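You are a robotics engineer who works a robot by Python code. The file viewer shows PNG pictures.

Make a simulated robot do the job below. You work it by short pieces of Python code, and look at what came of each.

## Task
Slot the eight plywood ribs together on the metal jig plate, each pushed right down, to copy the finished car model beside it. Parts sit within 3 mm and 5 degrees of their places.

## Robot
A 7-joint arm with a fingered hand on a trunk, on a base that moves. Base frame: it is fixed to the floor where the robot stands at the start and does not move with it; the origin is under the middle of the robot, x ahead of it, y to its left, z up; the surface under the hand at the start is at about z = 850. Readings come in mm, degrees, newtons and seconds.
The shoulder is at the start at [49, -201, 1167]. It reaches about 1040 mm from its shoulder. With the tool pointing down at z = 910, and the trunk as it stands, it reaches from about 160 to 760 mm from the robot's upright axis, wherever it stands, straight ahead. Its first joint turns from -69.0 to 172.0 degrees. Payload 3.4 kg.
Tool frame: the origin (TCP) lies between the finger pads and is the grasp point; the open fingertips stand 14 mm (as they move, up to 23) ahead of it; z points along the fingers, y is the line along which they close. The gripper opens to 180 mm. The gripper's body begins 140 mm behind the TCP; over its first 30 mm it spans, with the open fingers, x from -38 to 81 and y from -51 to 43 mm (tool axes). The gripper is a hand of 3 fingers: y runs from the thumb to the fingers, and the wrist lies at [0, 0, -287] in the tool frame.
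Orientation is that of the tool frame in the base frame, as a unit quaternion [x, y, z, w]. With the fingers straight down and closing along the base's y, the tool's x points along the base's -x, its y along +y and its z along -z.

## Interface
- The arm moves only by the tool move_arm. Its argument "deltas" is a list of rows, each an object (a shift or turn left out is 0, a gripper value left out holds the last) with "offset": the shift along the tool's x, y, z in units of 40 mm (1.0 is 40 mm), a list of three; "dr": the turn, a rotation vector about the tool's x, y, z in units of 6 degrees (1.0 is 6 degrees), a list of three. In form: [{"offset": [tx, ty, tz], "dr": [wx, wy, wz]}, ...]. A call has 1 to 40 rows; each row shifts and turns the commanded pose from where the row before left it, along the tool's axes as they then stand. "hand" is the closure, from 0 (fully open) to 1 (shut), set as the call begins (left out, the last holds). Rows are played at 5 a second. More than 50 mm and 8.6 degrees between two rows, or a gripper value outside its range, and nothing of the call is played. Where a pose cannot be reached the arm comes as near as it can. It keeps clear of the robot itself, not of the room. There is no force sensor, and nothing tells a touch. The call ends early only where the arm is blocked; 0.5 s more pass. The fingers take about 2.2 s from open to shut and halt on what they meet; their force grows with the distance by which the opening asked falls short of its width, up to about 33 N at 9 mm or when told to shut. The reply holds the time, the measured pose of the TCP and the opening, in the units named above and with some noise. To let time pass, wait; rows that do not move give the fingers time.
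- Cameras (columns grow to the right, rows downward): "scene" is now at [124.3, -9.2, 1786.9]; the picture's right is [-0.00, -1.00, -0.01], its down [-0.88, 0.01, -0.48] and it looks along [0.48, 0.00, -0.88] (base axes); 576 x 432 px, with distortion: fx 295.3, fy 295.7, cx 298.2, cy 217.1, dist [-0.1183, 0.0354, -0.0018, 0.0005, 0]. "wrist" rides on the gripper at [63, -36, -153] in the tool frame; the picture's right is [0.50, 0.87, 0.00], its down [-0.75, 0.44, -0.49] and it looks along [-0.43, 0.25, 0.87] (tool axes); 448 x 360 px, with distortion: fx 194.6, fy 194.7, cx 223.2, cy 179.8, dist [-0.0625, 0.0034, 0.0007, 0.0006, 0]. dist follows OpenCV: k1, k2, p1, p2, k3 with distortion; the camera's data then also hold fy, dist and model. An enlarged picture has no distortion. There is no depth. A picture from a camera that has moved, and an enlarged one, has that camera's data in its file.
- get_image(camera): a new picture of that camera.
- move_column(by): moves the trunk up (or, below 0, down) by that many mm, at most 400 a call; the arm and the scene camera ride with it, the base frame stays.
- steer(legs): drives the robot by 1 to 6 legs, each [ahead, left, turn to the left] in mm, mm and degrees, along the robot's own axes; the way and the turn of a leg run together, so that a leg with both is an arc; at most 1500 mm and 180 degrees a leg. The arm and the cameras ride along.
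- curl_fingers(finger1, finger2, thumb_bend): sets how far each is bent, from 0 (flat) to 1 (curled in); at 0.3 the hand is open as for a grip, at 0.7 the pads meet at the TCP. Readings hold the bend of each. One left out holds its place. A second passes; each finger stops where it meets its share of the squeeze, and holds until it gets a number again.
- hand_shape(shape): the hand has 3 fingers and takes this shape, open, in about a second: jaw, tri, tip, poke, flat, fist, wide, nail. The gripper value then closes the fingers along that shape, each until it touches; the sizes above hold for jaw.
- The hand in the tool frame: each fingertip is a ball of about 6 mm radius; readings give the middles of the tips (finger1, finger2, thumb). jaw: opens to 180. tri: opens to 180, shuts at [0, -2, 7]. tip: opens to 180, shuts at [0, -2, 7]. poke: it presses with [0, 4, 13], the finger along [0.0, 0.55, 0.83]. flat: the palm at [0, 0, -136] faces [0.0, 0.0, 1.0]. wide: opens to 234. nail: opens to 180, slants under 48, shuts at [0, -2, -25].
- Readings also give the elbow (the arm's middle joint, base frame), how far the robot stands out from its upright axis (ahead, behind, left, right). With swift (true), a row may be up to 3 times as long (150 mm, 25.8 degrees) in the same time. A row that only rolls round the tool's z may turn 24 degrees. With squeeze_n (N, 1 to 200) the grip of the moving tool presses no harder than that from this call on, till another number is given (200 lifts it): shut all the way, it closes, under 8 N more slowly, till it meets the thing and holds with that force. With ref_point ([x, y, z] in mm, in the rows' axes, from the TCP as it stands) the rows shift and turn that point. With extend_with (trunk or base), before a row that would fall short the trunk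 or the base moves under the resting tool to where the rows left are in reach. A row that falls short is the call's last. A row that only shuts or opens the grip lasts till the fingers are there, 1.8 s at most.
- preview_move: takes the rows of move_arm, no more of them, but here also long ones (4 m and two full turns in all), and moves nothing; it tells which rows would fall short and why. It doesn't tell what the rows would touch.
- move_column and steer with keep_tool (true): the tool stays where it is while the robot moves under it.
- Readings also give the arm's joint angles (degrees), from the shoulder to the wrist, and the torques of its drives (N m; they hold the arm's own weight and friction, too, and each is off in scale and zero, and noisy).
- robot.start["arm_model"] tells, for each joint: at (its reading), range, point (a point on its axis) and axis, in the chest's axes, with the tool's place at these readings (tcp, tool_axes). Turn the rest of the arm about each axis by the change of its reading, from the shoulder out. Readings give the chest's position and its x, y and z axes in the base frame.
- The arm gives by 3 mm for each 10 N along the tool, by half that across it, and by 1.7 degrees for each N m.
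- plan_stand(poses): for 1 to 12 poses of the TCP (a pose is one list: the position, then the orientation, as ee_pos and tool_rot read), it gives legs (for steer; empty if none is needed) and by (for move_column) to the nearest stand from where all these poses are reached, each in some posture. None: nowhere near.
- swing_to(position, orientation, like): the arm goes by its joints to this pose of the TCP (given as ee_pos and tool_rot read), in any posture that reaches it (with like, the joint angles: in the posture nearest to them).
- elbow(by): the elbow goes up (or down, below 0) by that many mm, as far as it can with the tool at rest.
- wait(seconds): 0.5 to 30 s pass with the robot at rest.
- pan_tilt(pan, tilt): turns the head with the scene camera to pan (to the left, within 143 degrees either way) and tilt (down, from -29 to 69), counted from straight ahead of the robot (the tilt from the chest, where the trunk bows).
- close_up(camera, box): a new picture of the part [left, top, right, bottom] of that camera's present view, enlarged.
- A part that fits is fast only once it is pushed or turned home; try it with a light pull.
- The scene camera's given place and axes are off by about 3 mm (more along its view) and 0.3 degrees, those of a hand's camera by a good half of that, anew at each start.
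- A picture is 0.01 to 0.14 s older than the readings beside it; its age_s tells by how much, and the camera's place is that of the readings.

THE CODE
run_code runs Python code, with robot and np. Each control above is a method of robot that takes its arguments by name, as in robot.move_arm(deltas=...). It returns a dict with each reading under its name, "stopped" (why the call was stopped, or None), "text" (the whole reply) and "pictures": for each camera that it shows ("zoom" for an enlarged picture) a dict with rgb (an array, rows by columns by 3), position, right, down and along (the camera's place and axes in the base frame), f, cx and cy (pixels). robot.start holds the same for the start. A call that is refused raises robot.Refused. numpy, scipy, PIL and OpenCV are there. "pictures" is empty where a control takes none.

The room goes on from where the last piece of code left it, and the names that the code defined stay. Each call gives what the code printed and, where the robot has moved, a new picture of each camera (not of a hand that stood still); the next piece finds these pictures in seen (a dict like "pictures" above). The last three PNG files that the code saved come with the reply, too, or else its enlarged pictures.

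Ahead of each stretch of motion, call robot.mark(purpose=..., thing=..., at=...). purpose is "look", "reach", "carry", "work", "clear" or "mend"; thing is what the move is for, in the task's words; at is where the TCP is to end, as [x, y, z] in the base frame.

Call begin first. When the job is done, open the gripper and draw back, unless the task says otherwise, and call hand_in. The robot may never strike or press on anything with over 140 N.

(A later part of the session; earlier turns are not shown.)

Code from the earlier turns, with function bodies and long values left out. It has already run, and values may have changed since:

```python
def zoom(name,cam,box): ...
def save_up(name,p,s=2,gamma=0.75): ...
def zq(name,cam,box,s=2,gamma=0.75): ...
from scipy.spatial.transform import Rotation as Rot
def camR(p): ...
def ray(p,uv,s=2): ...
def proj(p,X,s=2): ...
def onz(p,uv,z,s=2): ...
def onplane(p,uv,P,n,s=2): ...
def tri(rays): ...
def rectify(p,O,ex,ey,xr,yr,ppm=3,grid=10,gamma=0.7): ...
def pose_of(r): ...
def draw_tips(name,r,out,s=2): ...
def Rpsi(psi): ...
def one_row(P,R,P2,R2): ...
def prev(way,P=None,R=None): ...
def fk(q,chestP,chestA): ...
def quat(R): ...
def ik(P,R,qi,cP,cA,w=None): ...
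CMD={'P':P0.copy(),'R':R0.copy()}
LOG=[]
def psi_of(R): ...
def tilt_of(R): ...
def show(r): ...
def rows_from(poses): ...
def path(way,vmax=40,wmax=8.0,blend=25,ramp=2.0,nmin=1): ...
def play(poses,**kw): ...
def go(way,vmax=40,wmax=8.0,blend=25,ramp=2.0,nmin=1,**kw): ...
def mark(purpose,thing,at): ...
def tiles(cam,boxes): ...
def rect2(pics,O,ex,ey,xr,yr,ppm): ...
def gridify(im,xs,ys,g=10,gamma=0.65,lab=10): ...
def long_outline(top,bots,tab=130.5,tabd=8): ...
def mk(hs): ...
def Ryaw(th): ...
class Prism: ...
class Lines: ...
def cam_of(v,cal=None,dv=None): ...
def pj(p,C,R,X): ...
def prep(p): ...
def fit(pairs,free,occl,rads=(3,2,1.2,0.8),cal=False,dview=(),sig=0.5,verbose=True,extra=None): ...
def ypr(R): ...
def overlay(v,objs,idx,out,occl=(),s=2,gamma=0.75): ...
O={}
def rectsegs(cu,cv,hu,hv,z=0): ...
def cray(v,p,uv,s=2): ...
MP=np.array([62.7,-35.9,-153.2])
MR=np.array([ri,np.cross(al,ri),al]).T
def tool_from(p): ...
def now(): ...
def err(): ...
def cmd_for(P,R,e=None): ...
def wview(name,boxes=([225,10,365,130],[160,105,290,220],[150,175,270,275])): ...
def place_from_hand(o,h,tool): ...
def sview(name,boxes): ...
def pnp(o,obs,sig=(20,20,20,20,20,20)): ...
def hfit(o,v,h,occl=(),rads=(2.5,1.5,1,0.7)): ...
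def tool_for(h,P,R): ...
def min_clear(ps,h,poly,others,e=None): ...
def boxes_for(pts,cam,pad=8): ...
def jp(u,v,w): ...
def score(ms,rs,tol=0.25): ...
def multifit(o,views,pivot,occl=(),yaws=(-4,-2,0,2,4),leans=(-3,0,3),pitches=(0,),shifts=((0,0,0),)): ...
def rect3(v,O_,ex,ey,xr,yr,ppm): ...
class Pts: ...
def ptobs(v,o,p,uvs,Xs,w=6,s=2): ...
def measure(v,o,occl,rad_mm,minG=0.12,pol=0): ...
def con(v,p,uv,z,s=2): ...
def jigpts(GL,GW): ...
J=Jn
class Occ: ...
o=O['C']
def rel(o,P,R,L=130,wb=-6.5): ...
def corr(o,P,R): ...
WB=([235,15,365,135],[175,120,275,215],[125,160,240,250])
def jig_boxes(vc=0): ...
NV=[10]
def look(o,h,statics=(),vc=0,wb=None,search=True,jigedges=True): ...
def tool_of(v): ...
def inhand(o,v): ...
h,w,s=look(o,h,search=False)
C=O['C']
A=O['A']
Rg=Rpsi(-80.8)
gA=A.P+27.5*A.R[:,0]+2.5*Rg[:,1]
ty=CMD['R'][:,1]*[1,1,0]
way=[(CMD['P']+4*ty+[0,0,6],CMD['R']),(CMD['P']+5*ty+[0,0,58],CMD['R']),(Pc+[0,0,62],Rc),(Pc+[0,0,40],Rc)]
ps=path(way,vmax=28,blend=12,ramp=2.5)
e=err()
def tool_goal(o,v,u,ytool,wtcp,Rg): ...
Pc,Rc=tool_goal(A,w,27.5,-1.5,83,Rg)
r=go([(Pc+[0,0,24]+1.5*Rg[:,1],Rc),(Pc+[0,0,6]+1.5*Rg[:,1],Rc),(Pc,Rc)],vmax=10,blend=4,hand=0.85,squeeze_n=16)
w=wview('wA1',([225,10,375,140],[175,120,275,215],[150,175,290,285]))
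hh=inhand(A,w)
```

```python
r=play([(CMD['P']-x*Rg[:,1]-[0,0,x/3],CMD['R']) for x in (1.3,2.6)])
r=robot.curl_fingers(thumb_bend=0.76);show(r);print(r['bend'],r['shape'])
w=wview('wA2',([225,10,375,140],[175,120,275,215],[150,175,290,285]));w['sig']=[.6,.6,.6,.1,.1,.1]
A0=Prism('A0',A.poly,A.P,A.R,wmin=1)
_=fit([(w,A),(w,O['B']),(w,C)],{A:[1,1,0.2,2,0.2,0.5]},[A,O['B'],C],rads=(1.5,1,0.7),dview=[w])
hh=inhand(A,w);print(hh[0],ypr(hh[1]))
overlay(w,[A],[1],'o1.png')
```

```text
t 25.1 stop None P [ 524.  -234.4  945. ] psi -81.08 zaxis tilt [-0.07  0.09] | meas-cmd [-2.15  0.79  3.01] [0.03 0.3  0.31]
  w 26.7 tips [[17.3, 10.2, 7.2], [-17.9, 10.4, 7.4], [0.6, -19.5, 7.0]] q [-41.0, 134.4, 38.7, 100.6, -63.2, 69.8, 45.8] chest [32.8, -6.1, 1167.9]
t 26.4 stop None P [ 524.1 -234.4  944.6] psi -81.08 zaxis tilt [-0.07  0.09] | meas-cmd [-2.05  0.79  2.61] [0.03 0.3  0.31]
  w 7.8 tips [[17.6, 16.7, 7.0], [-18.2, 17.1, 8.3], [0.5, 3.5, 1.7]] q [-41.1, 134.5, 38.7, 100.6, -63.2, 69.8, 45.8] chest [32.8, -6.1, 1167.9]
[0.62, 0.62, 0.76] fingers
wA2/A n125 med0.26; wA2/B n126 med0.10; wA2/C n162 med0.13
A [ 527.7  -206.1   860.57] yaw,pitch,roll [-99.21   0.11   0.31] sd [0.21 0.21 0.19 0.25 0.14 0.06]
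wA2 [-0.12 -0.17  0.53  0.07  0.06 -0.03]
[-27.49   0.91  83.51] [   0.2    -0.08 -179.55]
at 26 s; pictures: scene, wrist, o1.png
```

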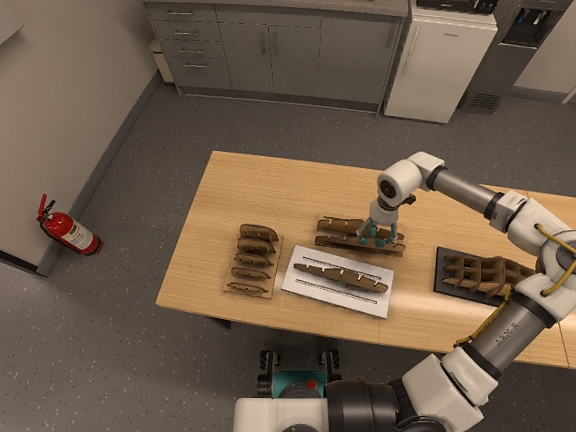

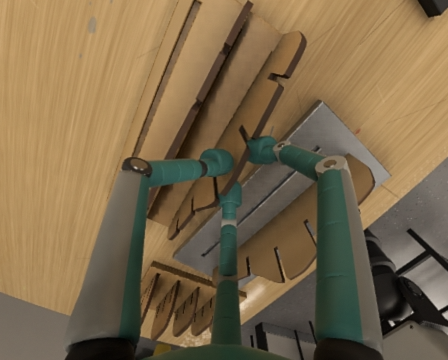

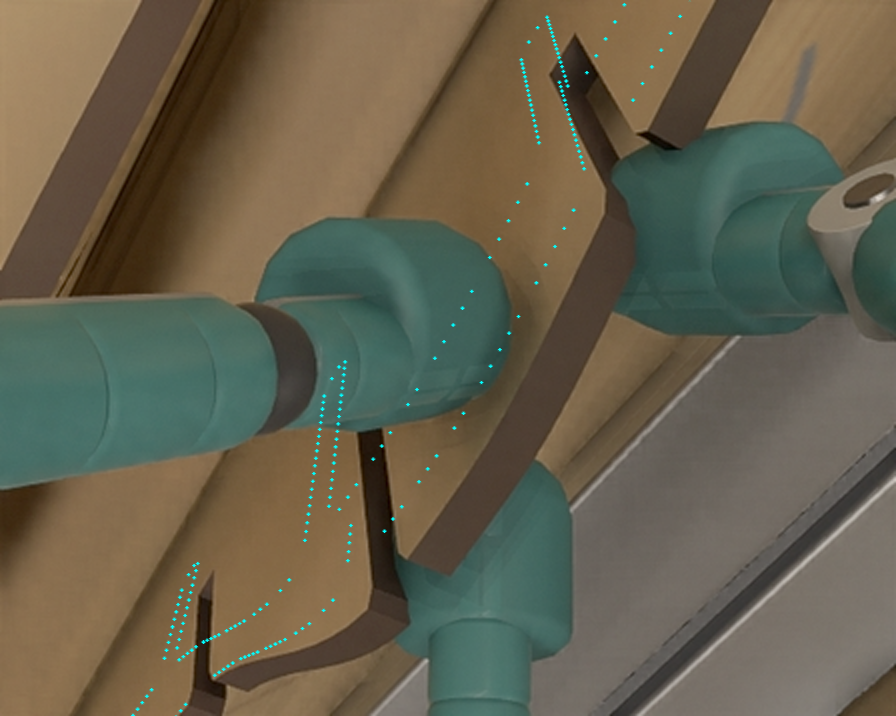

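```python
sA=sview('sA2',[[312,205,362,252],[358,210,412,258]]);sA['sig']=[.3,.3,.3,.04,.04,.04]
_=multifit(A,[w],A.P,[O['B']],yaws=(0,),leans=(3,4.5,6,7.5,9,11),shifts=((0,0,0),(0,-1,0),(0,1,0)))
_=fit([(w,A),(w,O['B']),(w,C),(sA,A),(sA,O['B'])],{A:[2]*6},[A,O['B'],C],rads=(1.2,0.8,0.6),dview=[w,sA])
hh=inhand(A,w);print(hh[0],ypr(hh[1]));rel(A,A0.P,A0.R)
print(r['joint torques'],LOG[-1]['joint torques'])
overlay(w,[A,O['B']],[0,1],'o1.png',s=1.5);overlay(sA,[A,O['B']],[1],'o2.png',[A])
```

```text
scores [339, 339, 339, 339, 339, 339, 339, 339]
wA2/A n390 med0.06
A [ 527.8  -206.15  861.71] yaw,pitch,roll [-99.11   0.07   6.52] sd [0.06 0.1  0.14 0.11 0.06 0.03]
wA2/A n392 med0.07; wA2/B n126 med0.09; wA2/C n162 med0.14; sA2/A n303 med0.09; sA2/B n320 med0.10
A [ 527.83 -206.12  861.51] yaw,pitch,roll [-99.13   0.17   6.57] sd [0.08 0.09 0.13 0.09 0.06 0.02]
wA2 [ 0.02 -0.42  0.64  0.03  0.03 -0.03]
sA2 [-0.11 -0.05 -0.21 -0.    0.    0.02]
[-27.48   0.77  82.44] [   0.1    -0.09 -173.29]
rel [ 0.03 -0.29  0.91] ypr [0.06 0.05 6.42] | bottom ends [ 0.02  0.29 -5.43] [ 0.02  0.59 -5.66]
[17.13, 8.84, 12.6, -3.42, 0.97, 0.02, -0.25] [16.58, 8.67, 11.93, -3.18, 1.09, -0.02, -0.29]
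at 26 s; pictures: o1.png, o2.png
```

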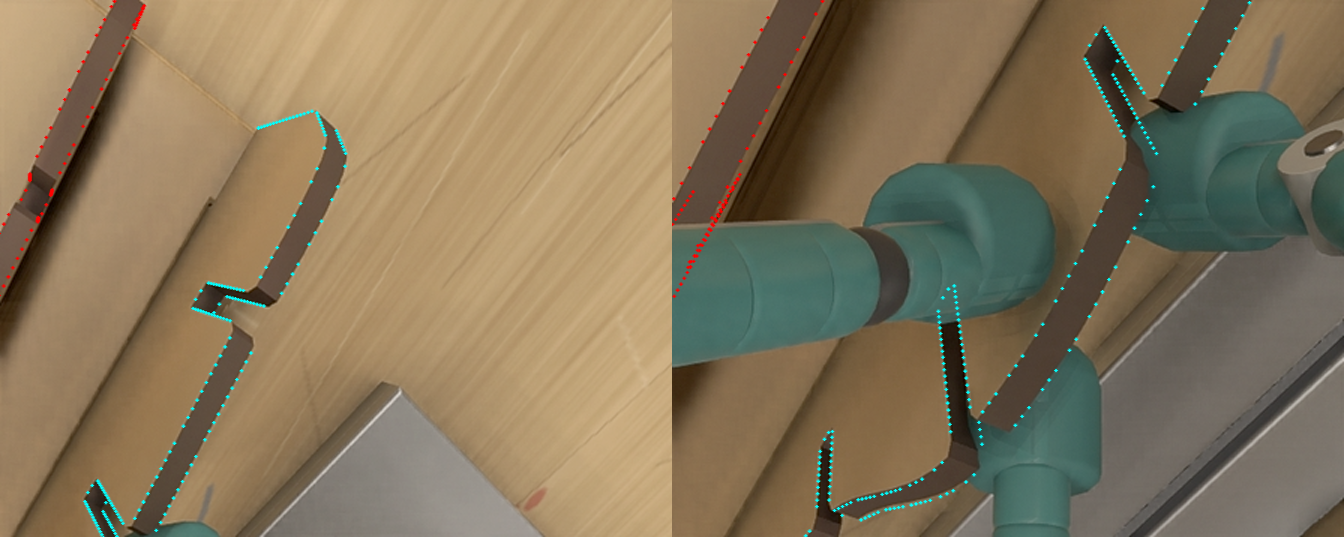

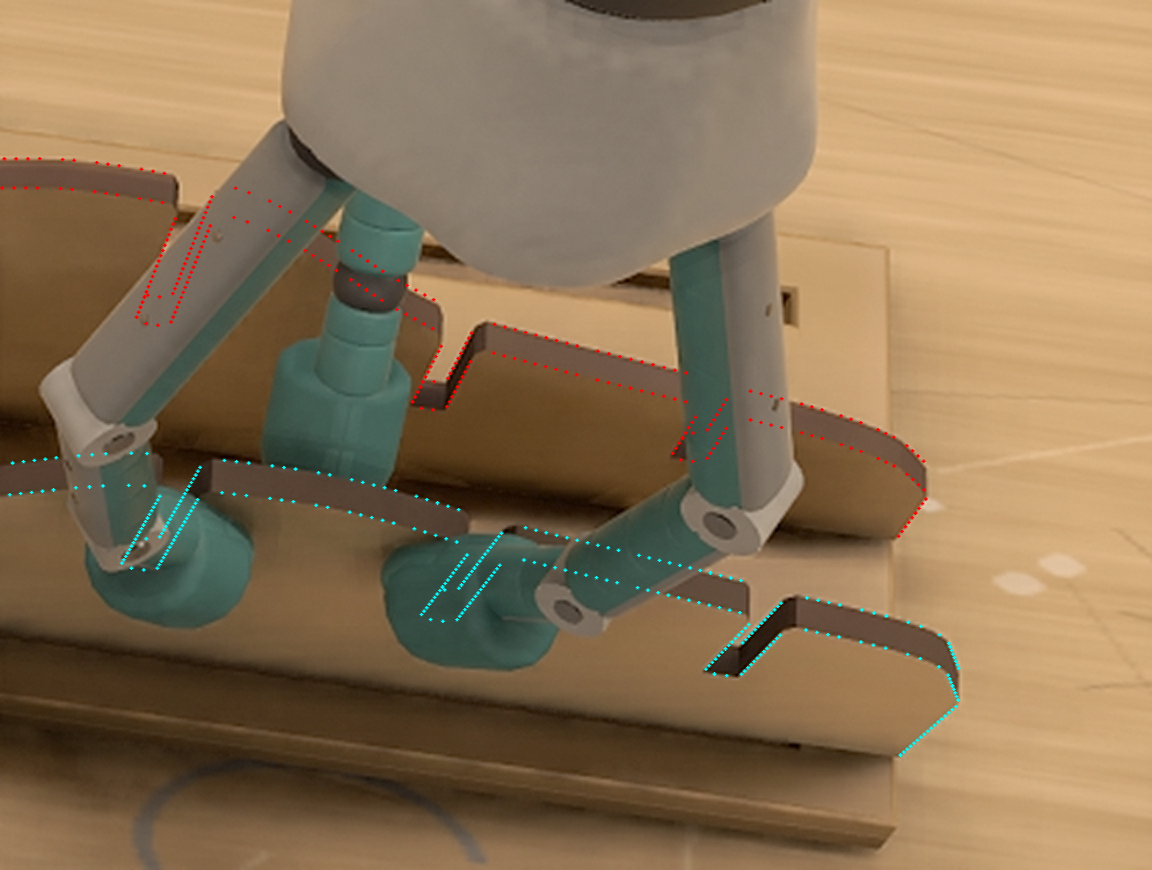

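```python
mark('mend','side long rib grip',CMD['P'])
r=robot.curl_fingers(finger1=0.67,finger2=0.67,thumb_bend=0.715);show(r);print(r['bend'],r['text'].split('\n')[0])
w=wview('wA3',([225,10,375,140],[175,120,275,215],[150,175,290,285]));w['sig']=[.6,.6,.6,.1,.1,.1]
A.P,A.R=A0.P.copy(),A0.R.copy()
_=multifit(A,[w],A.P,[O['B']],yaws=(0,),leans=(-3,-1.5,0,1.5,3,4.5,6))
_=fit([(w,A),(w,O['B']),(w,C)],{A:[2]*6},[A,O['B'],C],rads=(1.2,0.8,0.6),dview=[w])
hh=inhand(A,w);print(hh[0],ypr(hh[1]));rel(A,A0.P,A0.R)
overlay(w,[A],[1],'o1.png')
```

```text
t 27.8 stop None P [ 524.1 -234.3  945. ] psi -81.08 zaxis tilt [-0.07  0.09] | meas-cmd [-2.05  0.89  3.01] [0.03 0.3  0.31]
  w 4.9 tips [[14.4, 3.1, 8.9], [-14.1, 3.1, 9.6], [0.3, -10.6, 8.2]] q [-41.1, 134.4, 38.7, 100.6, -63.2, 69.8, 45.7] chest [32.7, -6.0, 1167.9]
[0.67, 0.66, 0.69] t: 27.8
scores [371, 370, 102, 98, 81, 69, 66]
wA3/A n401 med0.06
A [ 528.37 -206.07  861.47] yaw,pitch,roll [-99.21   0.1   -3.54] sd [0.11 0.08 0.26 0.09 0.12 0.02]
wA3/A n401 med0.06; wA3/B n109 med0.11; wA3/C n154 med0.14
A [ 528.35 -206.3   860.73] yaw,pitch,roll [-99.16   0.01  -3.53] sd [0.2  0.12 0.35 0.11 0.14 0.04]
wA3 [-0.14 -0.19  0.6   0.08  0.06 -0.02]
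[-27.31   0.28  83.66] [  0.16   0.01 176.56]
rel [0.12 0.25 0.14] ypr [ 0.03 -0.1  -3.68] | bottom ends [ 0.13 -0.24 -6.58] [ 0.13 -0.09 -6.12]
at 28 s; pictures: scene, wrist, o1.png
```

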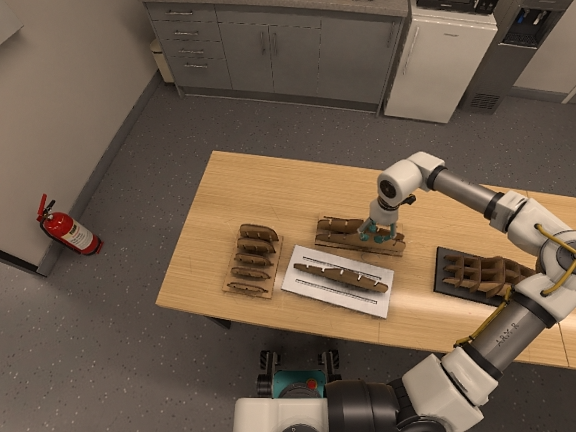

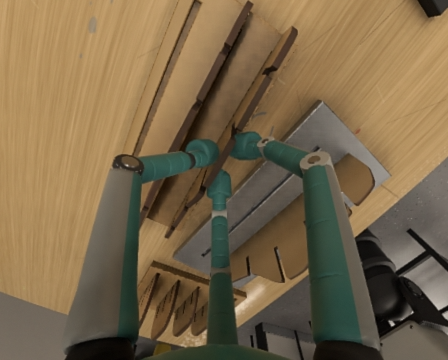

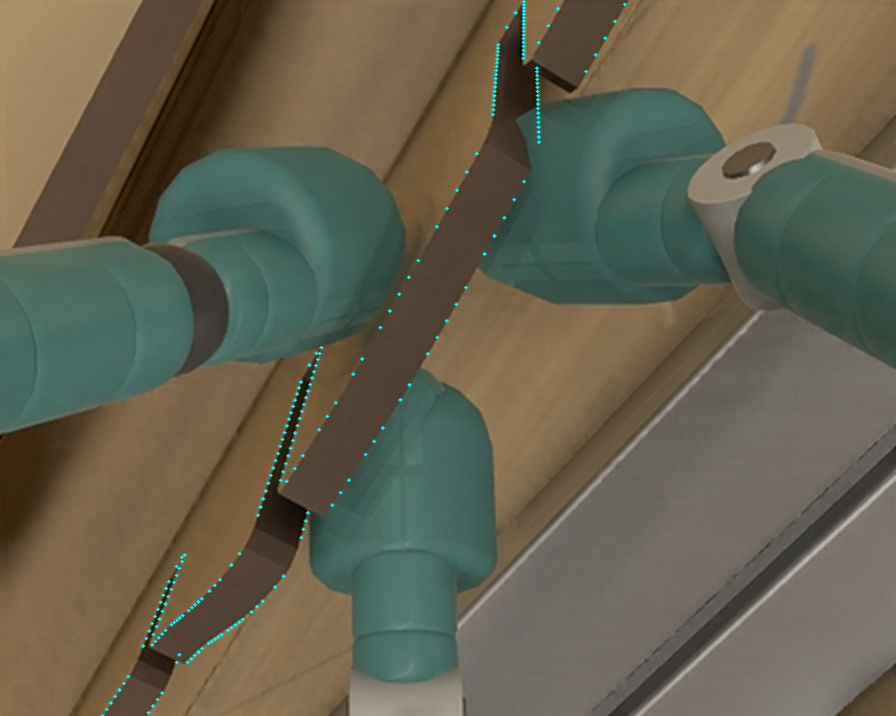

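```python
slotA=J.P+40*J.R[:,1]
mark('carry','side long rib',slotA+27*J.R[:,0]+[0,0,83])
Pq=CMD['P']+4.6*Rg[:,1]
r=play([(CMD['P']+2.3*Rg[:,1],CMD['R']),(Pq,CMD['R'])]+[(Pq+[0,0,z],CMD['R']) for z in (1,4,10,18,26,30)])
w=wview('wA4',WB);w['sig']=[.6,.6,.6,.1,.1,.1]
h=(np.array([-27.3,-4,83.7]),Rot.from_euler('ZYX',[0,0,180],degrees=True).as_matrix())
place_from_hand(A,h,w['tool'])
_=multifit(A,[w],w['tool'][0],[O['B']],yaws=(-2,0,2),leans=(-6,-4,-2,0,2,4,6))
h=inhand(A,w);print(h[0],ypr(h[1]))
overlay(w,[A],[0,1],'o1.png',s=1.5)
```

```text
t 29.9 stop None P [ 519.8 -233.9  974.2] psi -81.08 zaxis tilt [-0.07  0.09] | meas-cmd [-1.81  0.55  2.21] [0.03 0.3  0.31]
  w 4.2 tips [[12.9, 3.4, 9.3], [-14.1, 3.1, 9.6], [0.3, -10.6, 8.2]] q [-38.5, 133.9, 39.8, 100.6, -61.9, 73.1, 45.5] chest [32.7, -6.1, 1168.2]
scores [364, 363, 363, 363, 360, 338, 311, 178]
wA4/A n402 med0.06
A [ 533.94 -208.51  889.2 ] yaw,pitch,roll [-98.68  -0.42   3.86] sd [0.07 0.09 0.18 0.09 0.08 0.02]
[-26.62  -9.38  83.86] [  -0.3     0.56 -176.07]
at 30 s; pictures: scene, wrist, o1.png
```

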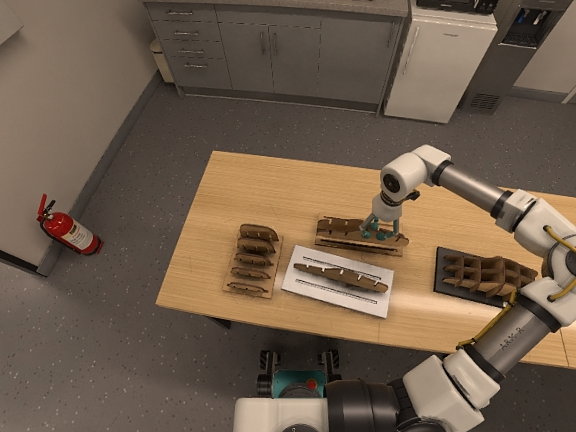

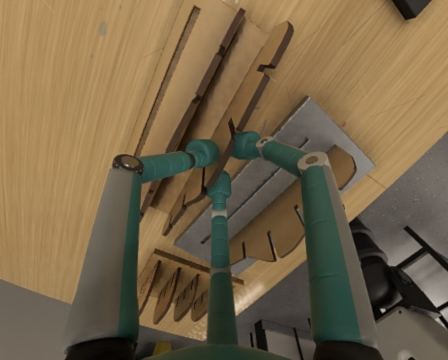

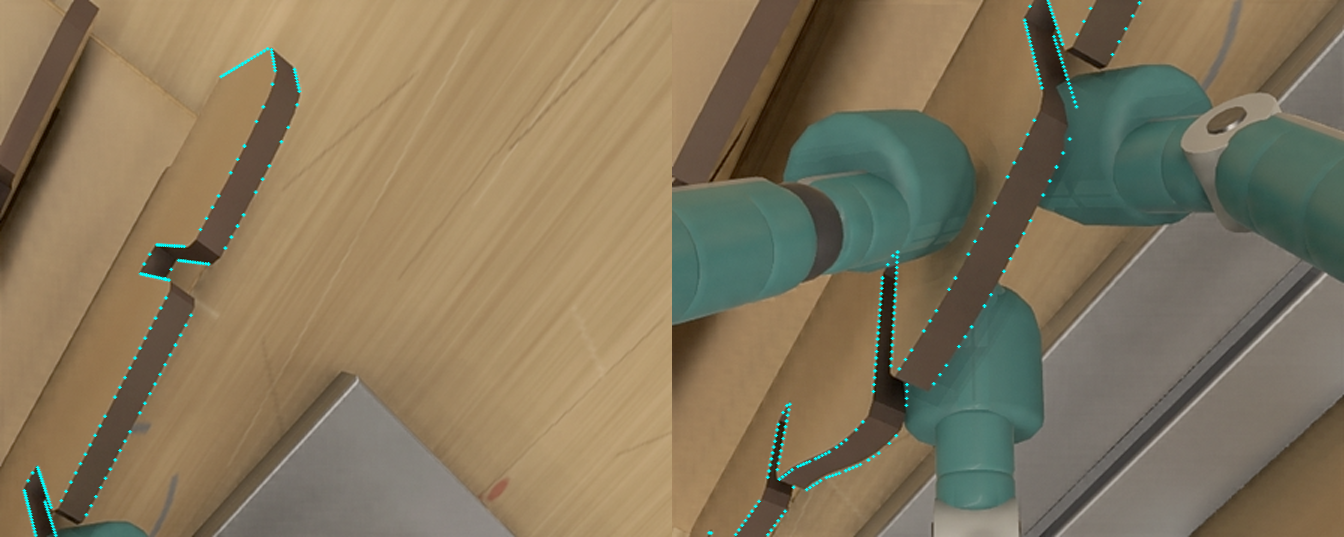

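```python
Pt,Rt=corr(A,slotA+[0,0,12],J.R)
ps=path([(Pt+[0,0,14],Rt),(Pt,Rt)],vmax=18,blend=10,ramp=2.5)
print(len(ps),'clear',min_clear(ps,h,A.poly,[O['B'],C]))
r=play(ps)
WB=([225,10,365,135],[175,120,275,215],[135,165,255,270])
def look(o,h,statics=(),vc=0,wb=None,search=True,jigedges=True,sb=None,yaws=(-3,-1.5,0,1.5,3),leans=(-2,0,2),hide=(0,)):
    NV[0]+=1;w=wview('w%d'%NV[0],WB if wb is None else wb);s=sview('s%d'%NV[0],jig_boxes(vc) if sb is None else sb);s['sig']=[.4,.4,.4,.04,.04,.04];w['sig']=[.55,.55,.55,.08,.08,.08]
    place_from_hand(o,h,w['tool']);occ=[o]+list(statics)
    if search: multifit(o,[w],w['tool'][0],statics,yaws=yaws,leans=leans)
    def msk(Xw,C_):
        v=(Xw-J.P)@J.R[:,1]
        return (Xw[:,2]<J.P[2]+0.5)&np.any([abs(v-x)<10 for x in tuple(hide)+(vc,)],0)
    s['mask']=msk
    if statics: fit([(v,b) for b in statics for v in (w,s)],{},occ,rads=(2,1.2),dview=[w,s],verbose=False);place_from_hand(o,(tool_of_raw(w)[1].T@(o.P-tool_of_raw(w)[0]),tool_of_raw(w)[1].T@o.R),tool_of(w))
    prs=[(w,o),(s,o)]+([(s,J,-1)] if jigedges else [])+[(v,b) for b in statics for v in (w,s)]
    fit(prs,{o:[3]*6},occ,rads=(1.2,0.8,0.6),dview=[w,s])
    h=inhand(o,w);print('in hand',h[0],ypr(h[1]))
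    return h,w,s
def tool_of_raw(v): return v['tool']
h,w,s=look(A,h,[C],vc=40);rel(A,slotA,J.R)
A.wmin=-99;overlay(s,[A,J,C],[0],'o2.png',[A,C]);overlay(w,[A,J,C],[0,2],'o1.png',[A,C],s=1.5);A.wmin=1
```

```text
10 clear 36.45135103411635
t 32.4 stop None P [ 432.7 -166.   962.6] psi -72.91 zaxis tilt [-3.47  1.42] | meas-cmd [-1.5   0.66  2.27] [-0.11  0.11  0.17]
  w 4.2 tips [[12.9, 3.4, 9.3], [-14.1, 3.1, 9.6], [0.3, -10.6, 8.2]] q [-36.2, 136.5, 40.3, 114.5, -59.2, 68.7, 66.2] chest [32.6, -5.7, 1168.0]
scores [351, 351, 351, 351, 351, 350, 330, 215]
w15/A n398 med0.06
A [ 443.71 -139.59  878.21] yaw,pitch,roll [-106.92   -0.29    0.44] sd [0.08 0.09 0.19 0.09 0.08 0.03]
w15/A n398 med0.08; s15/A n290 med0.09; s15/jig n182 med0.14; w15/C n359 med0.09; s15/C n437 med0.11
A [ 444.41 -141.18  877.33] yaw,pitch,roll [-106.81   -0.32    0.54] sd [0.06 0.09 0.12 0.09 0.06 0.02]
w15 [-0.34 -1.51 -0.21  0.09  0.01 -0.12]
s15 [ 0.2  -0.16  0.24 -0.02 -0.01 -0.04]
in hand [-26.48  -9.9   84.1 ] [  -0.25    0.68 -175.68]
rel [ 0.78 -0.21 11.95] ypr [-0.13 -0.32  0.55] | bottom ends [0.82 0.15 4.73] [ 0.81 -0.44  6.18]
at 32 s; pictures: scene, wrist, o2.png, o1.png
```

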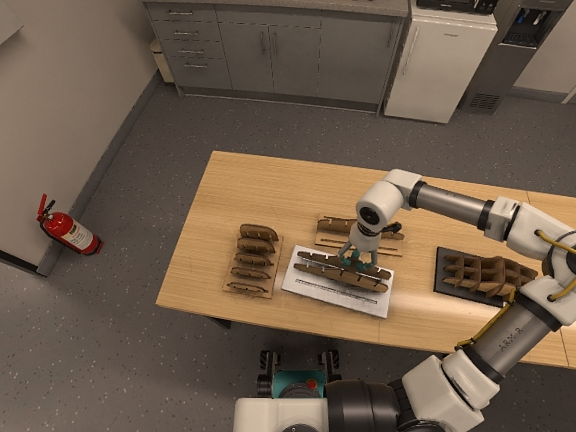

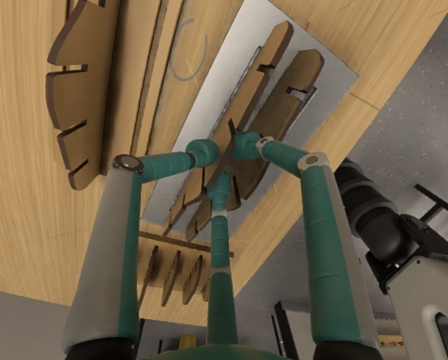

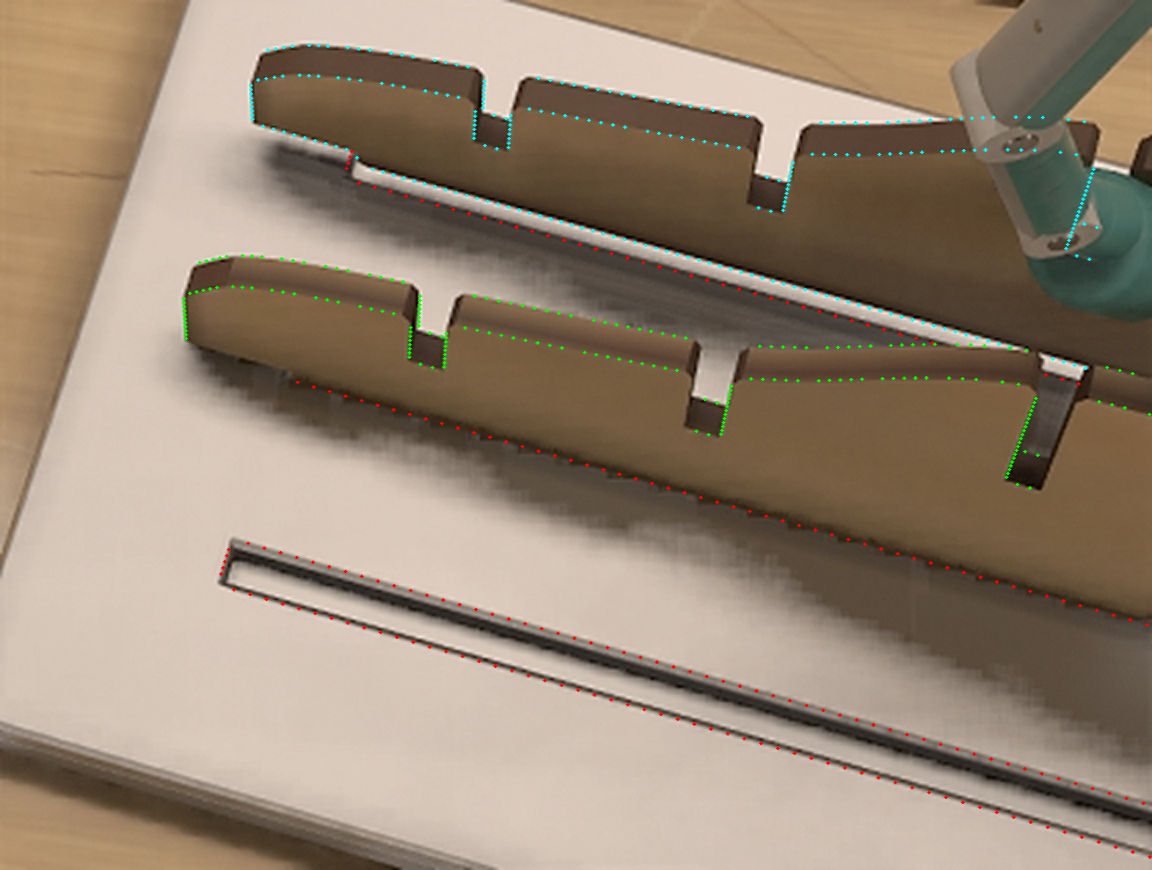

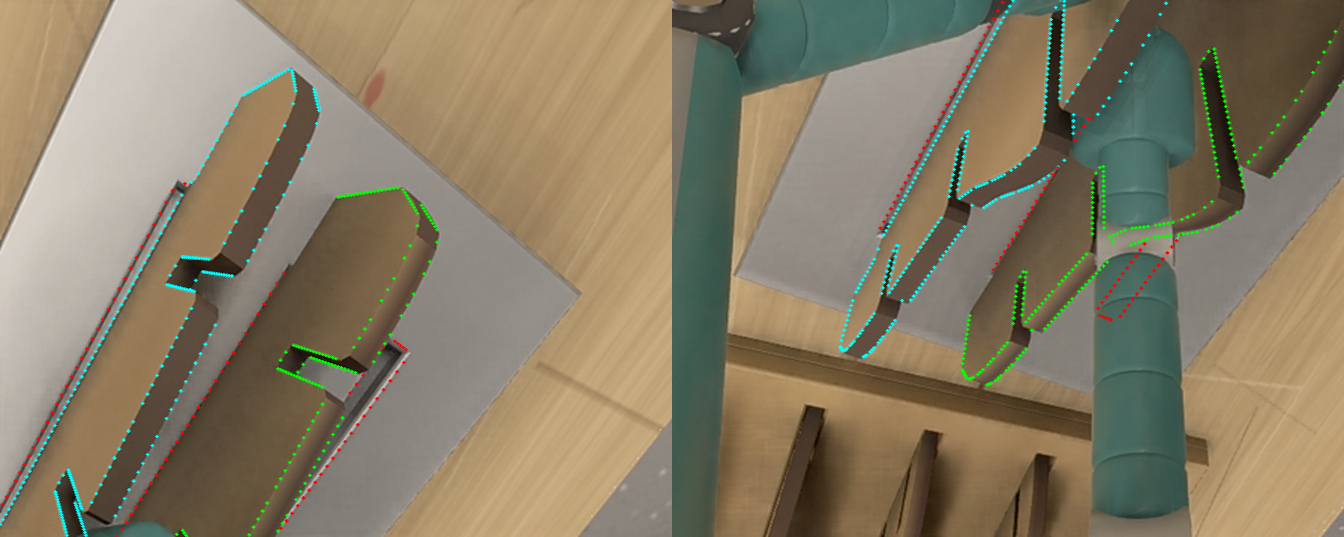

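```python
off=J.R@np.array([0.05,0.2,-0.45])
Pa,Ra=corr(A,slotA+off+[0,0,9.5],J.R)
r=play([(Pa,Ra)]+[(Pa-[0,0,z],Ra) for z in (1,3,5,7,9,10.5)])
h,w,s=look(A,h,[C],vc=40,search=False);rel(A,slotA+off,J.R)
overlay(w,[A,J,C],[0,2],'o1.png',[A,C],s=1.5)
```

```text
t 34.2 stop None P [ 434.3 -165.4  949.8] psi -72.98 zaxis tilt [-3.54  2.09] | meas-cmd [-1.19  1.37  3.01] [ 0.09 -0.26  0.09]
  w 4.2 tips [[12.9, 3.4, 9.3], [-14.1, 3.1, 9.6], [0.3, -10.6, 8.2]] q [-37.4, 136.4, 39.6, 114.5, -60.0, 67.1, 66.0] chest [32.5, -5.7, 1168.0]
w16/A n402 med0.07; s16/A n288 med0.10; s16/jig n182 med0.12; w16/C n312 med0.10; s16/C n435 med0.10
A [ 445.23 -140.54  864.67] yaw,pitch,roll [-106.64    0.17   -0.4 ] sd [0.06 0.09 0.12 0.09 0.06 0.02]
w16 [-0.35  0.45  1.03 -0.05 -0.01 -0.06]
s16 [ 0.21 -0.13  0.35 -0.02 -0.01 -0.03]
in hand [-26.45  -8.97  84.14] [  -0.43    0.71 -176.32]
rel [-0.12  0.19 -0.25] ypr [ 0.05  0.17 -0.38] | bottom ends [-0.13  0.04 -6.38] [-0.13  0.26 -7.13]
at 34 s; pictures: scene, wrist, o1.png
```

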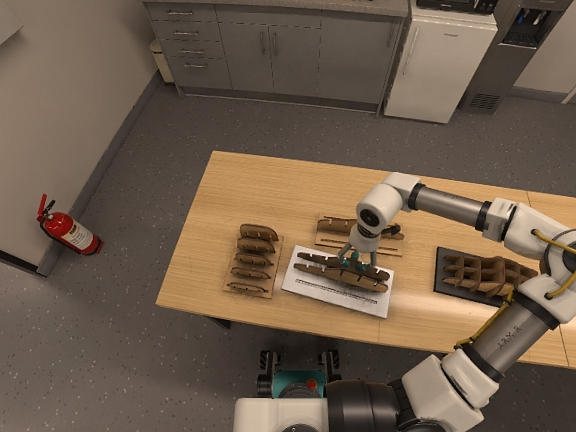

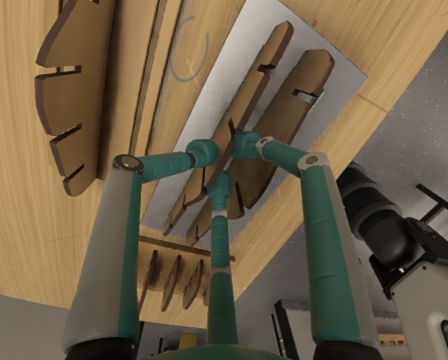

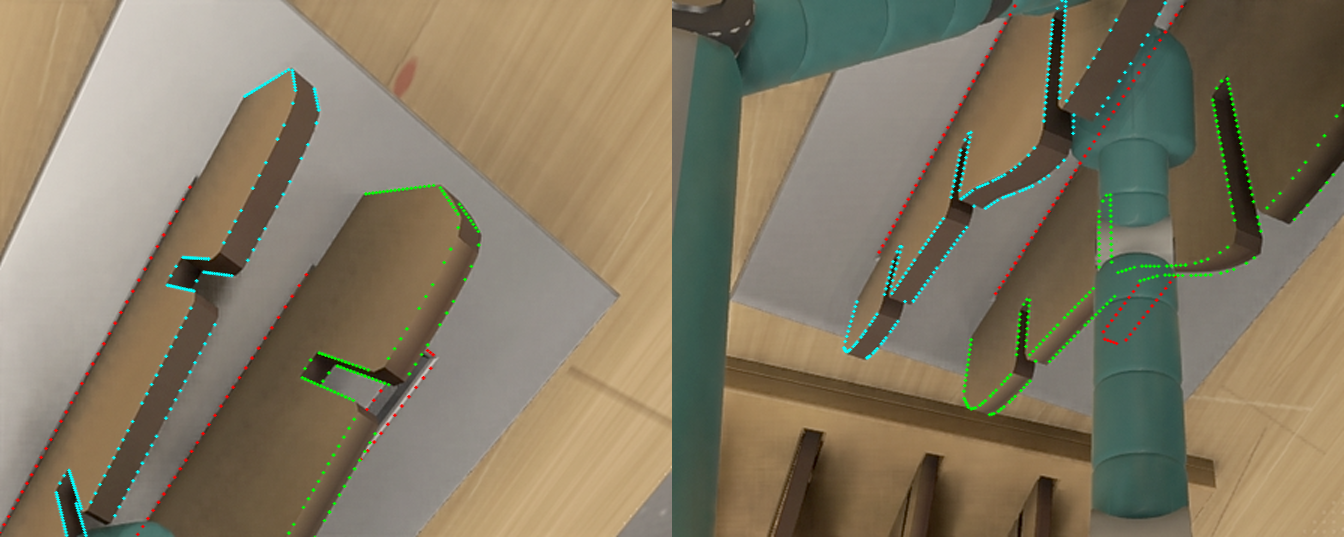

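```python
mark('work','press side long rib home',CMD['P']-[0,0,2.5])
r=play([(CMD['P']-[0,0,z],CMD['R']) for z in (1.3,2.5,2.5)])
mark('clear','side long rib',CMD['P']+[0,0,55])
r=play([(CMD['P']+[0,0,z],CMD['R']) for z in (2,3.5,3.5)],hand=0.85)
h,w,s=look(A,h,[C],vc=40,search=False);rel(A,slotA+off,J.R)
B=O['B'];Rg=Rpsi(-80.8)
gB=B.P+27.5*B.R[:,0]+4*Rg[:,1]+[0,0,83]
E0=(np.array([-1.5,1.0,2.2]),Rot.from_rotvec([0,0.1,0.1],degrees=True).as_matrix())
Pc,Rc=cmd_for(gB,Rg,E0)
up=-CMD['R'][:,2]*0+np.array([0,0,1.])
way=[(CMD['P']+[0,0,55],CMD['R']),(Pc+[0,0,60],Rc),(Pc,Rc)]
ps=path(way,vmax=24,blend=14,ramp=3)
print(np.array([p for p,_ in ps]))
print(robot.preview_move(deltas=rows_from(ps))['text'])
```

```text
t 35.0 stop None P [ 435.1 -166.1  947.4] psi -72.91 zaxis tilt [-3.53  2.09] | meas-cmd [-0.39  0.67  3.11] [ 0.09 -0.26  0.02]
  w 4.3 tips [[12.9, 3.4, 9.3], [-14.1, 3.1, 9.6], [0.3, -10.6, 8.2]] q [-37.5, 136.4, 39.5, 114.5, -60.1, 66.8, 66.0] chest [31.3, -4.5, 1168.7]
t 36.2 stop None P [ 433.  -166.9  950.4] psi -72.91 zaxis tilt [-3.63  2.02] | meas-cmd [-2.49 -0.13  2.61] [ 0.02 -0.17  0.03]
  w 28.2 tips [[19.2, 9.8, 8.2], [-18.4, 10.2, 8.3], [-0.4, -20.9, 7.0]] q [-37.2, 136.4, 39.5, 114.6, -60.0, 67.0, 66.0] chest [32.3, -5.1, 1167.0]
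w17/A n427 med0.06; s17/A n316 med0.10; s17/jig n182 med0.15; w17/C n321 med0.08; s17/C n425 med0.09
A [ 445.21 -140.51  864.69] yaw,pitch,roll [-106.63    0.15    0.01] sd [0.06 0.09 0.11 0.08 0.06 0.02]
w17 [ 1.02 -0.41  0.62  0.01  0.04 -0.06]
s17 [ 0.17 -0.18  0.15 -0.02 -0.01 -0.04]
in hand [-26.75  -9.88  84.3 ] [  -0.43    0.7  -175.89]
rel [-0.14  0.17 -0.23] ypr [0.05 0.15 0.02] | bottom ends [-0.16  0.06 -6.4 ] [-0.16  0.28 -7.07]
[[ 435.49 -166.77  951.5 ]
 [ 435.49 -166.77  962.62]
 [ 435.49 -166.77  981.15]
 [ 441.68 -167.66 1001.1 ]
 [ 463.47 -170.78 1002.51]
 [ 485.49 -173.94 1002.29]
 [ 507.5  -177.1  1002.07]
 [ 529.51 -180.26 1001.85]
 [ 551.52 -183.42 1001.63]
 [ 572.02 -186.36  996.53]
 [ 574.44 -186.7   974.76]
 [ 574.44 -186.7   956.23]
 [ 574.44 -186.7   945.11]
 [ 574.44 -186.7   941.4 ]]
every row is in reach
fingertips at the last pose, as now bent (base frame): [[560.0, -203.0, 936.0], [566.0, -166.0, 935.0], [594.0, -189.0, 937.0]]
at 36 s; pictures: scene, wrist, 179_zoom.png, 181_zoom.png, 182_zoom.png
```

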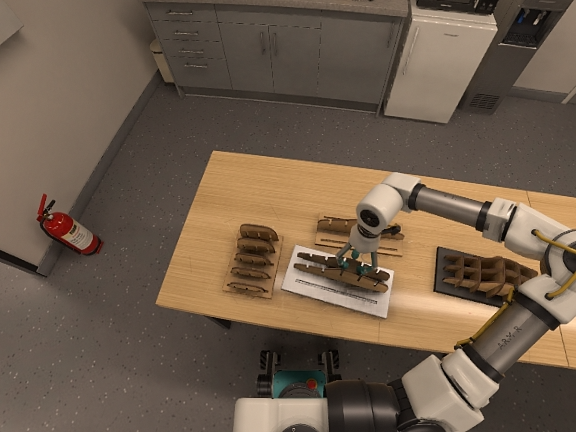

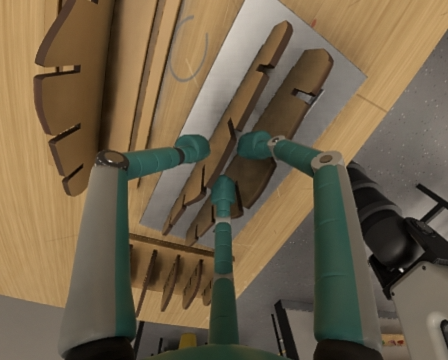

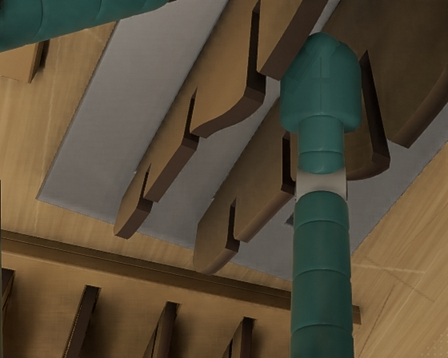

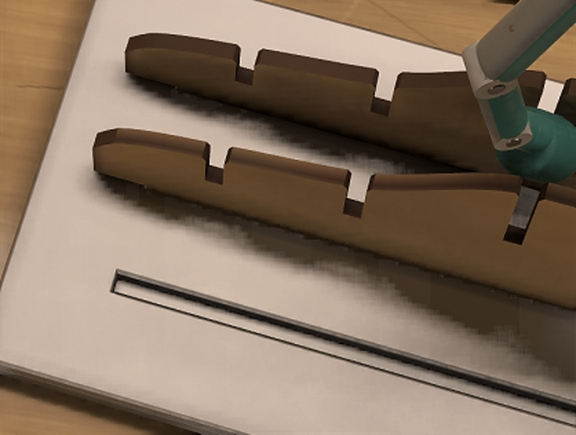

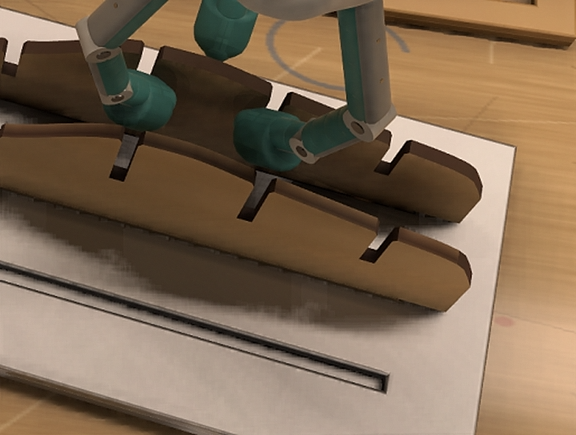

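```python
def chain(*segs):
    keep=(CMD['P'],CMD['R']);out=[]
    for way,kw in segs:
        ps=path(way,**kw);out+=ps;CMD['P'],CMD['R']=ps[-1]
    CMD['P'],CMD['R']=keep;return out
mark('reach','reversed side long rib',gB)
ps=chain(([(CMD['P']+[0,0,55],CMD['R']),(Pc+[0,0,60],Rc),(Pc+[0,0,38],Rc)],dict(vmax=26,blend=14,ramp=2)),([(Pc,Rc)],dict(vmax=11,ramp=1.5)))
r=play(ps)
w=wview('wB1',([225,10,375,140],[175,120,275,215],[150,175,290,285]));w['sig']=[.6,.6,.6,.1,.1,.1]
_=fit([(w,B),(w,A),(w,C)],{},[A,B,C],rads=(2,1.5,1,0.7),dview=[w])
hB=inhand(B,w);print(hB[0],ypr(hB[1]))
overlay(w,[B],[1],'o1.png')
```

```text
t 39.7 stop None P [ 572.4 -185.4  943.2] psi -80.76 zaxis tilt [0.01 0.16] | meas-cmd [-2.04  1.3   1.8 ] [0.16 0.09 0.06]
  w 27.7 tips [[17.0, 9.6, 7.4], [-17.5, 9.5, 7.9], [-0.4, -20.3, 7.4]] q [-47.6, 143.4, 42.8, 91.2, -59.9, 69.3, 46.0] chest [32.9, -4.8, 1169.3]
wB1/B n371 med0.05; wB1/A n121 med0.15; wB1/C n90 med0.13
wB1 [ 0.32  0.04  0.41  0.04 -0.03  0.03]
[28.07 -4.31 81.48] [179.97  -0.08 179.95]
at 40 s; pictures: scene, wrist, o1.png
```

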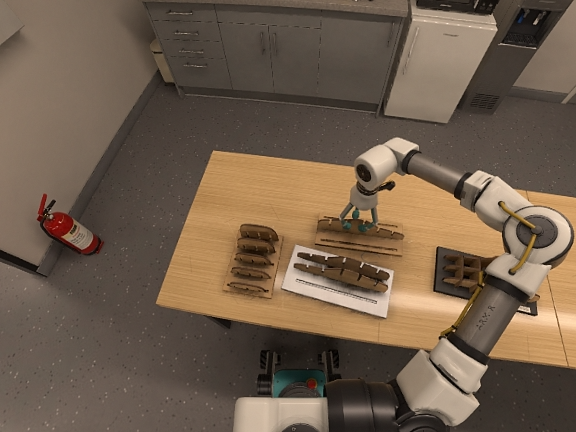

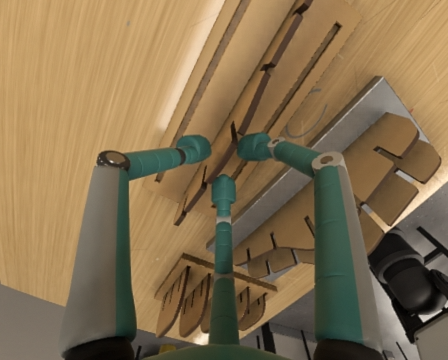

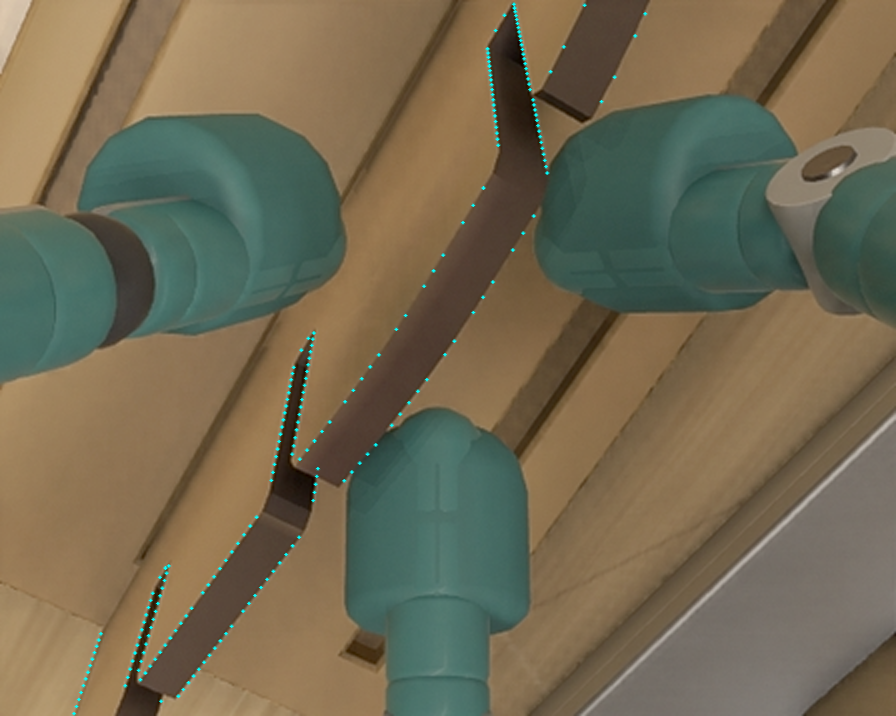

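```python
B0=Prism('B0',B.poly,B.P,B.R,wmin=1)
r=robot.curl_fingers(finger1=0.67,finger2=0.67,thumb_bend=0.715);show(r);print(r['bend'])
w=wview('wB2',([225,10,375,140],[175,120,275,215],[150,175,290,285]));w['sig']=[.6,.6,.6,.1,.1,.1]
_=fit([(w,A),(w,C)],{},[A,B,C],rads=(2,1.5,1,0.7),dview=[w],verbose=False)
_=multifit(B,[w],B.P,[],yaws=(0,),leans=(-6,-4,-2,0,2,4,6))
hB=inhand(B,w);print(hB[0],ypr(hB[1]));rel(B,B0.P,B0.R)
overlay(w,[B],[1],'o1.png')
```

```text
t 41.0 stop None P [ 572.6 -185.4  943.1] psi -80.76 zaxis tilt [0.09 0.07] | meas-cmd [-1.84  1.3   1.7 ] [0.07 0.01 0.06]
  w 3.0 tips [[11.9, 8.5, 7.9], [-12.1, 7.6, 6.4], [0.0, -6.2, 7.1]] q [-47.7, 143.4, 42.8, 91.2, -59.9, 69.2, 46.1] chest [32.9, -4.8, 1169.3]
[0.67, 0.67, 0.7]
scores [318, 318, 313, 143, 133, 63, 61]
wB2/B n349 med0.07
B [ 572.9  -213.75  861.24] yaw,pitch,roll [80.87  0.07 -3.94] sd [0.1  0.11 0.24 0.13 0.11 0.03]
[28.02 -3.92 81.08] [179.96  -0.01 176.19]
rel [-0.19 -0.44  0.57] ypr [ 0.06 -0.07 -3.78] | bottom ends [-0.18 -1.01 -6.08] [-0.18 -0.73 -5.75]
at 41 s; pictures: scene, wrist, o1.png
```

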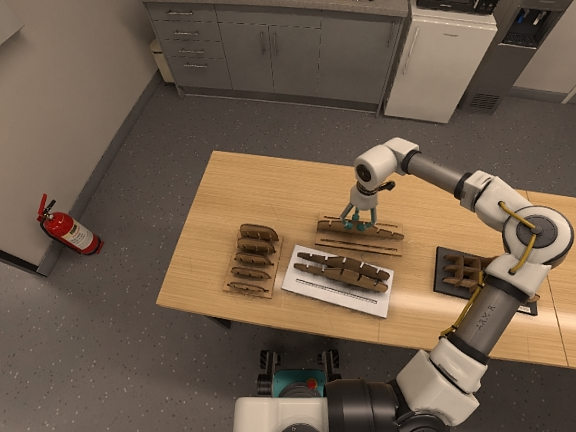

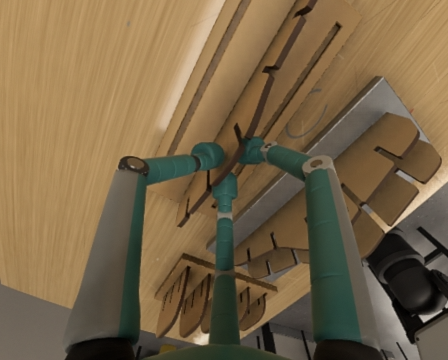

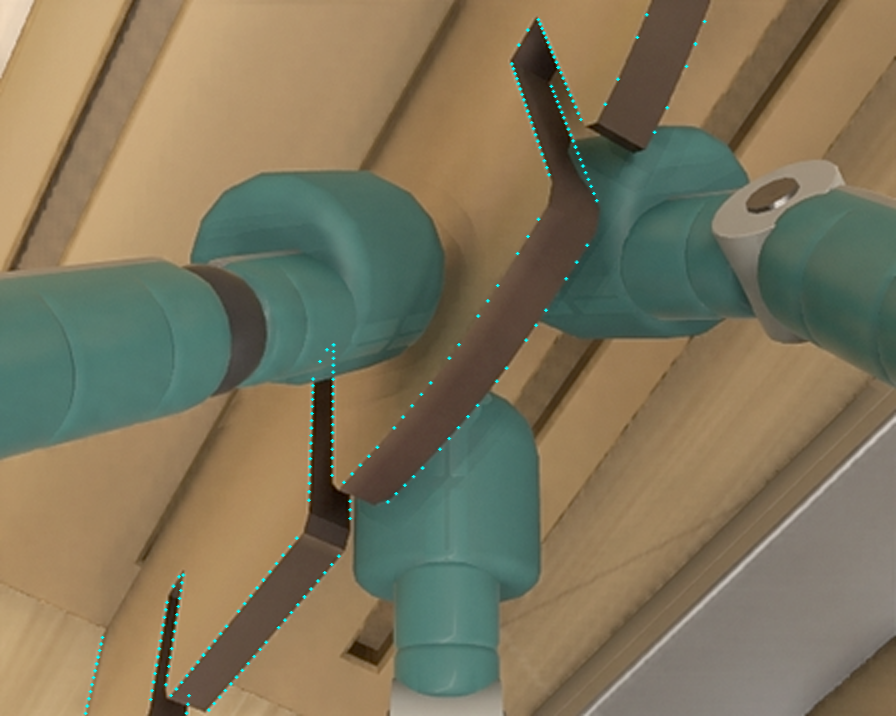

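```python
slotB=J.P-40*J.R[:,1]
mark('carry','reversed side long rib',slotB+27*J.R[:,0]+[0,0,82])
Pq=CMD['P']-4.8*Rg[:,1]
r=play([(CMD['P']-2.4*Rg[:,1],CMD['R']),(Pq,CMD['R'])]+[(Pq+[0,0,z],CMD['R']) for z in (1,4,10,18,26,30)])
w=wview('wB3',WB);w['sig']=[.6,.6,.6,.1,.1,.1]
h=(np.array([28,1,81.3]),Rot.from_euler('ZYX',[180,0,180],degrees=True).as_matrix())
place_from_hand(B,h,w['tool'])
_=multifit(B,[w],w['tool'][0],[],yaws=(-2,0,2),leans=(-6,-4,-2,0,2,4,6))
h=inhand(B,w);print(h[0],ypr(h[1]))
overlay(w,[B],[0,1],'o1.png',s=1.5)
```

```text
t 43.2 stop None P [ 578.1 -187.2  973.5] psi -80.76 zaxis tilt [0.01 0.16] | meas-cmd [-1.08  0.27  2.1 ] [0.16 0.09 0.06]
  w 3.0 tips [[12.2, 7.8, 8.9], [-11.3, 7.2, 6.7], [0.5, -7.1, 6.9]] q [-45.4, 143.7, 43.2, 89.5, -57.9, 72.2, 44.4] chest [33.0, -4.8, 1169.3]
scores [324, 324, 324, 324, 313, 260, 220, 188]
wB3/B n354 med0.07
B [ 575.91 -211.96  889.93] yaw,pitch,roll [80.91 -1.45 -0.95] sd [0.11 0.11 0.28 0.12 0.12 0.02]
[26.18 -1.11 82.07] [179.86   1.47 179.2 ]
at 43 s; pictures: scene, wrist, o1.png
```

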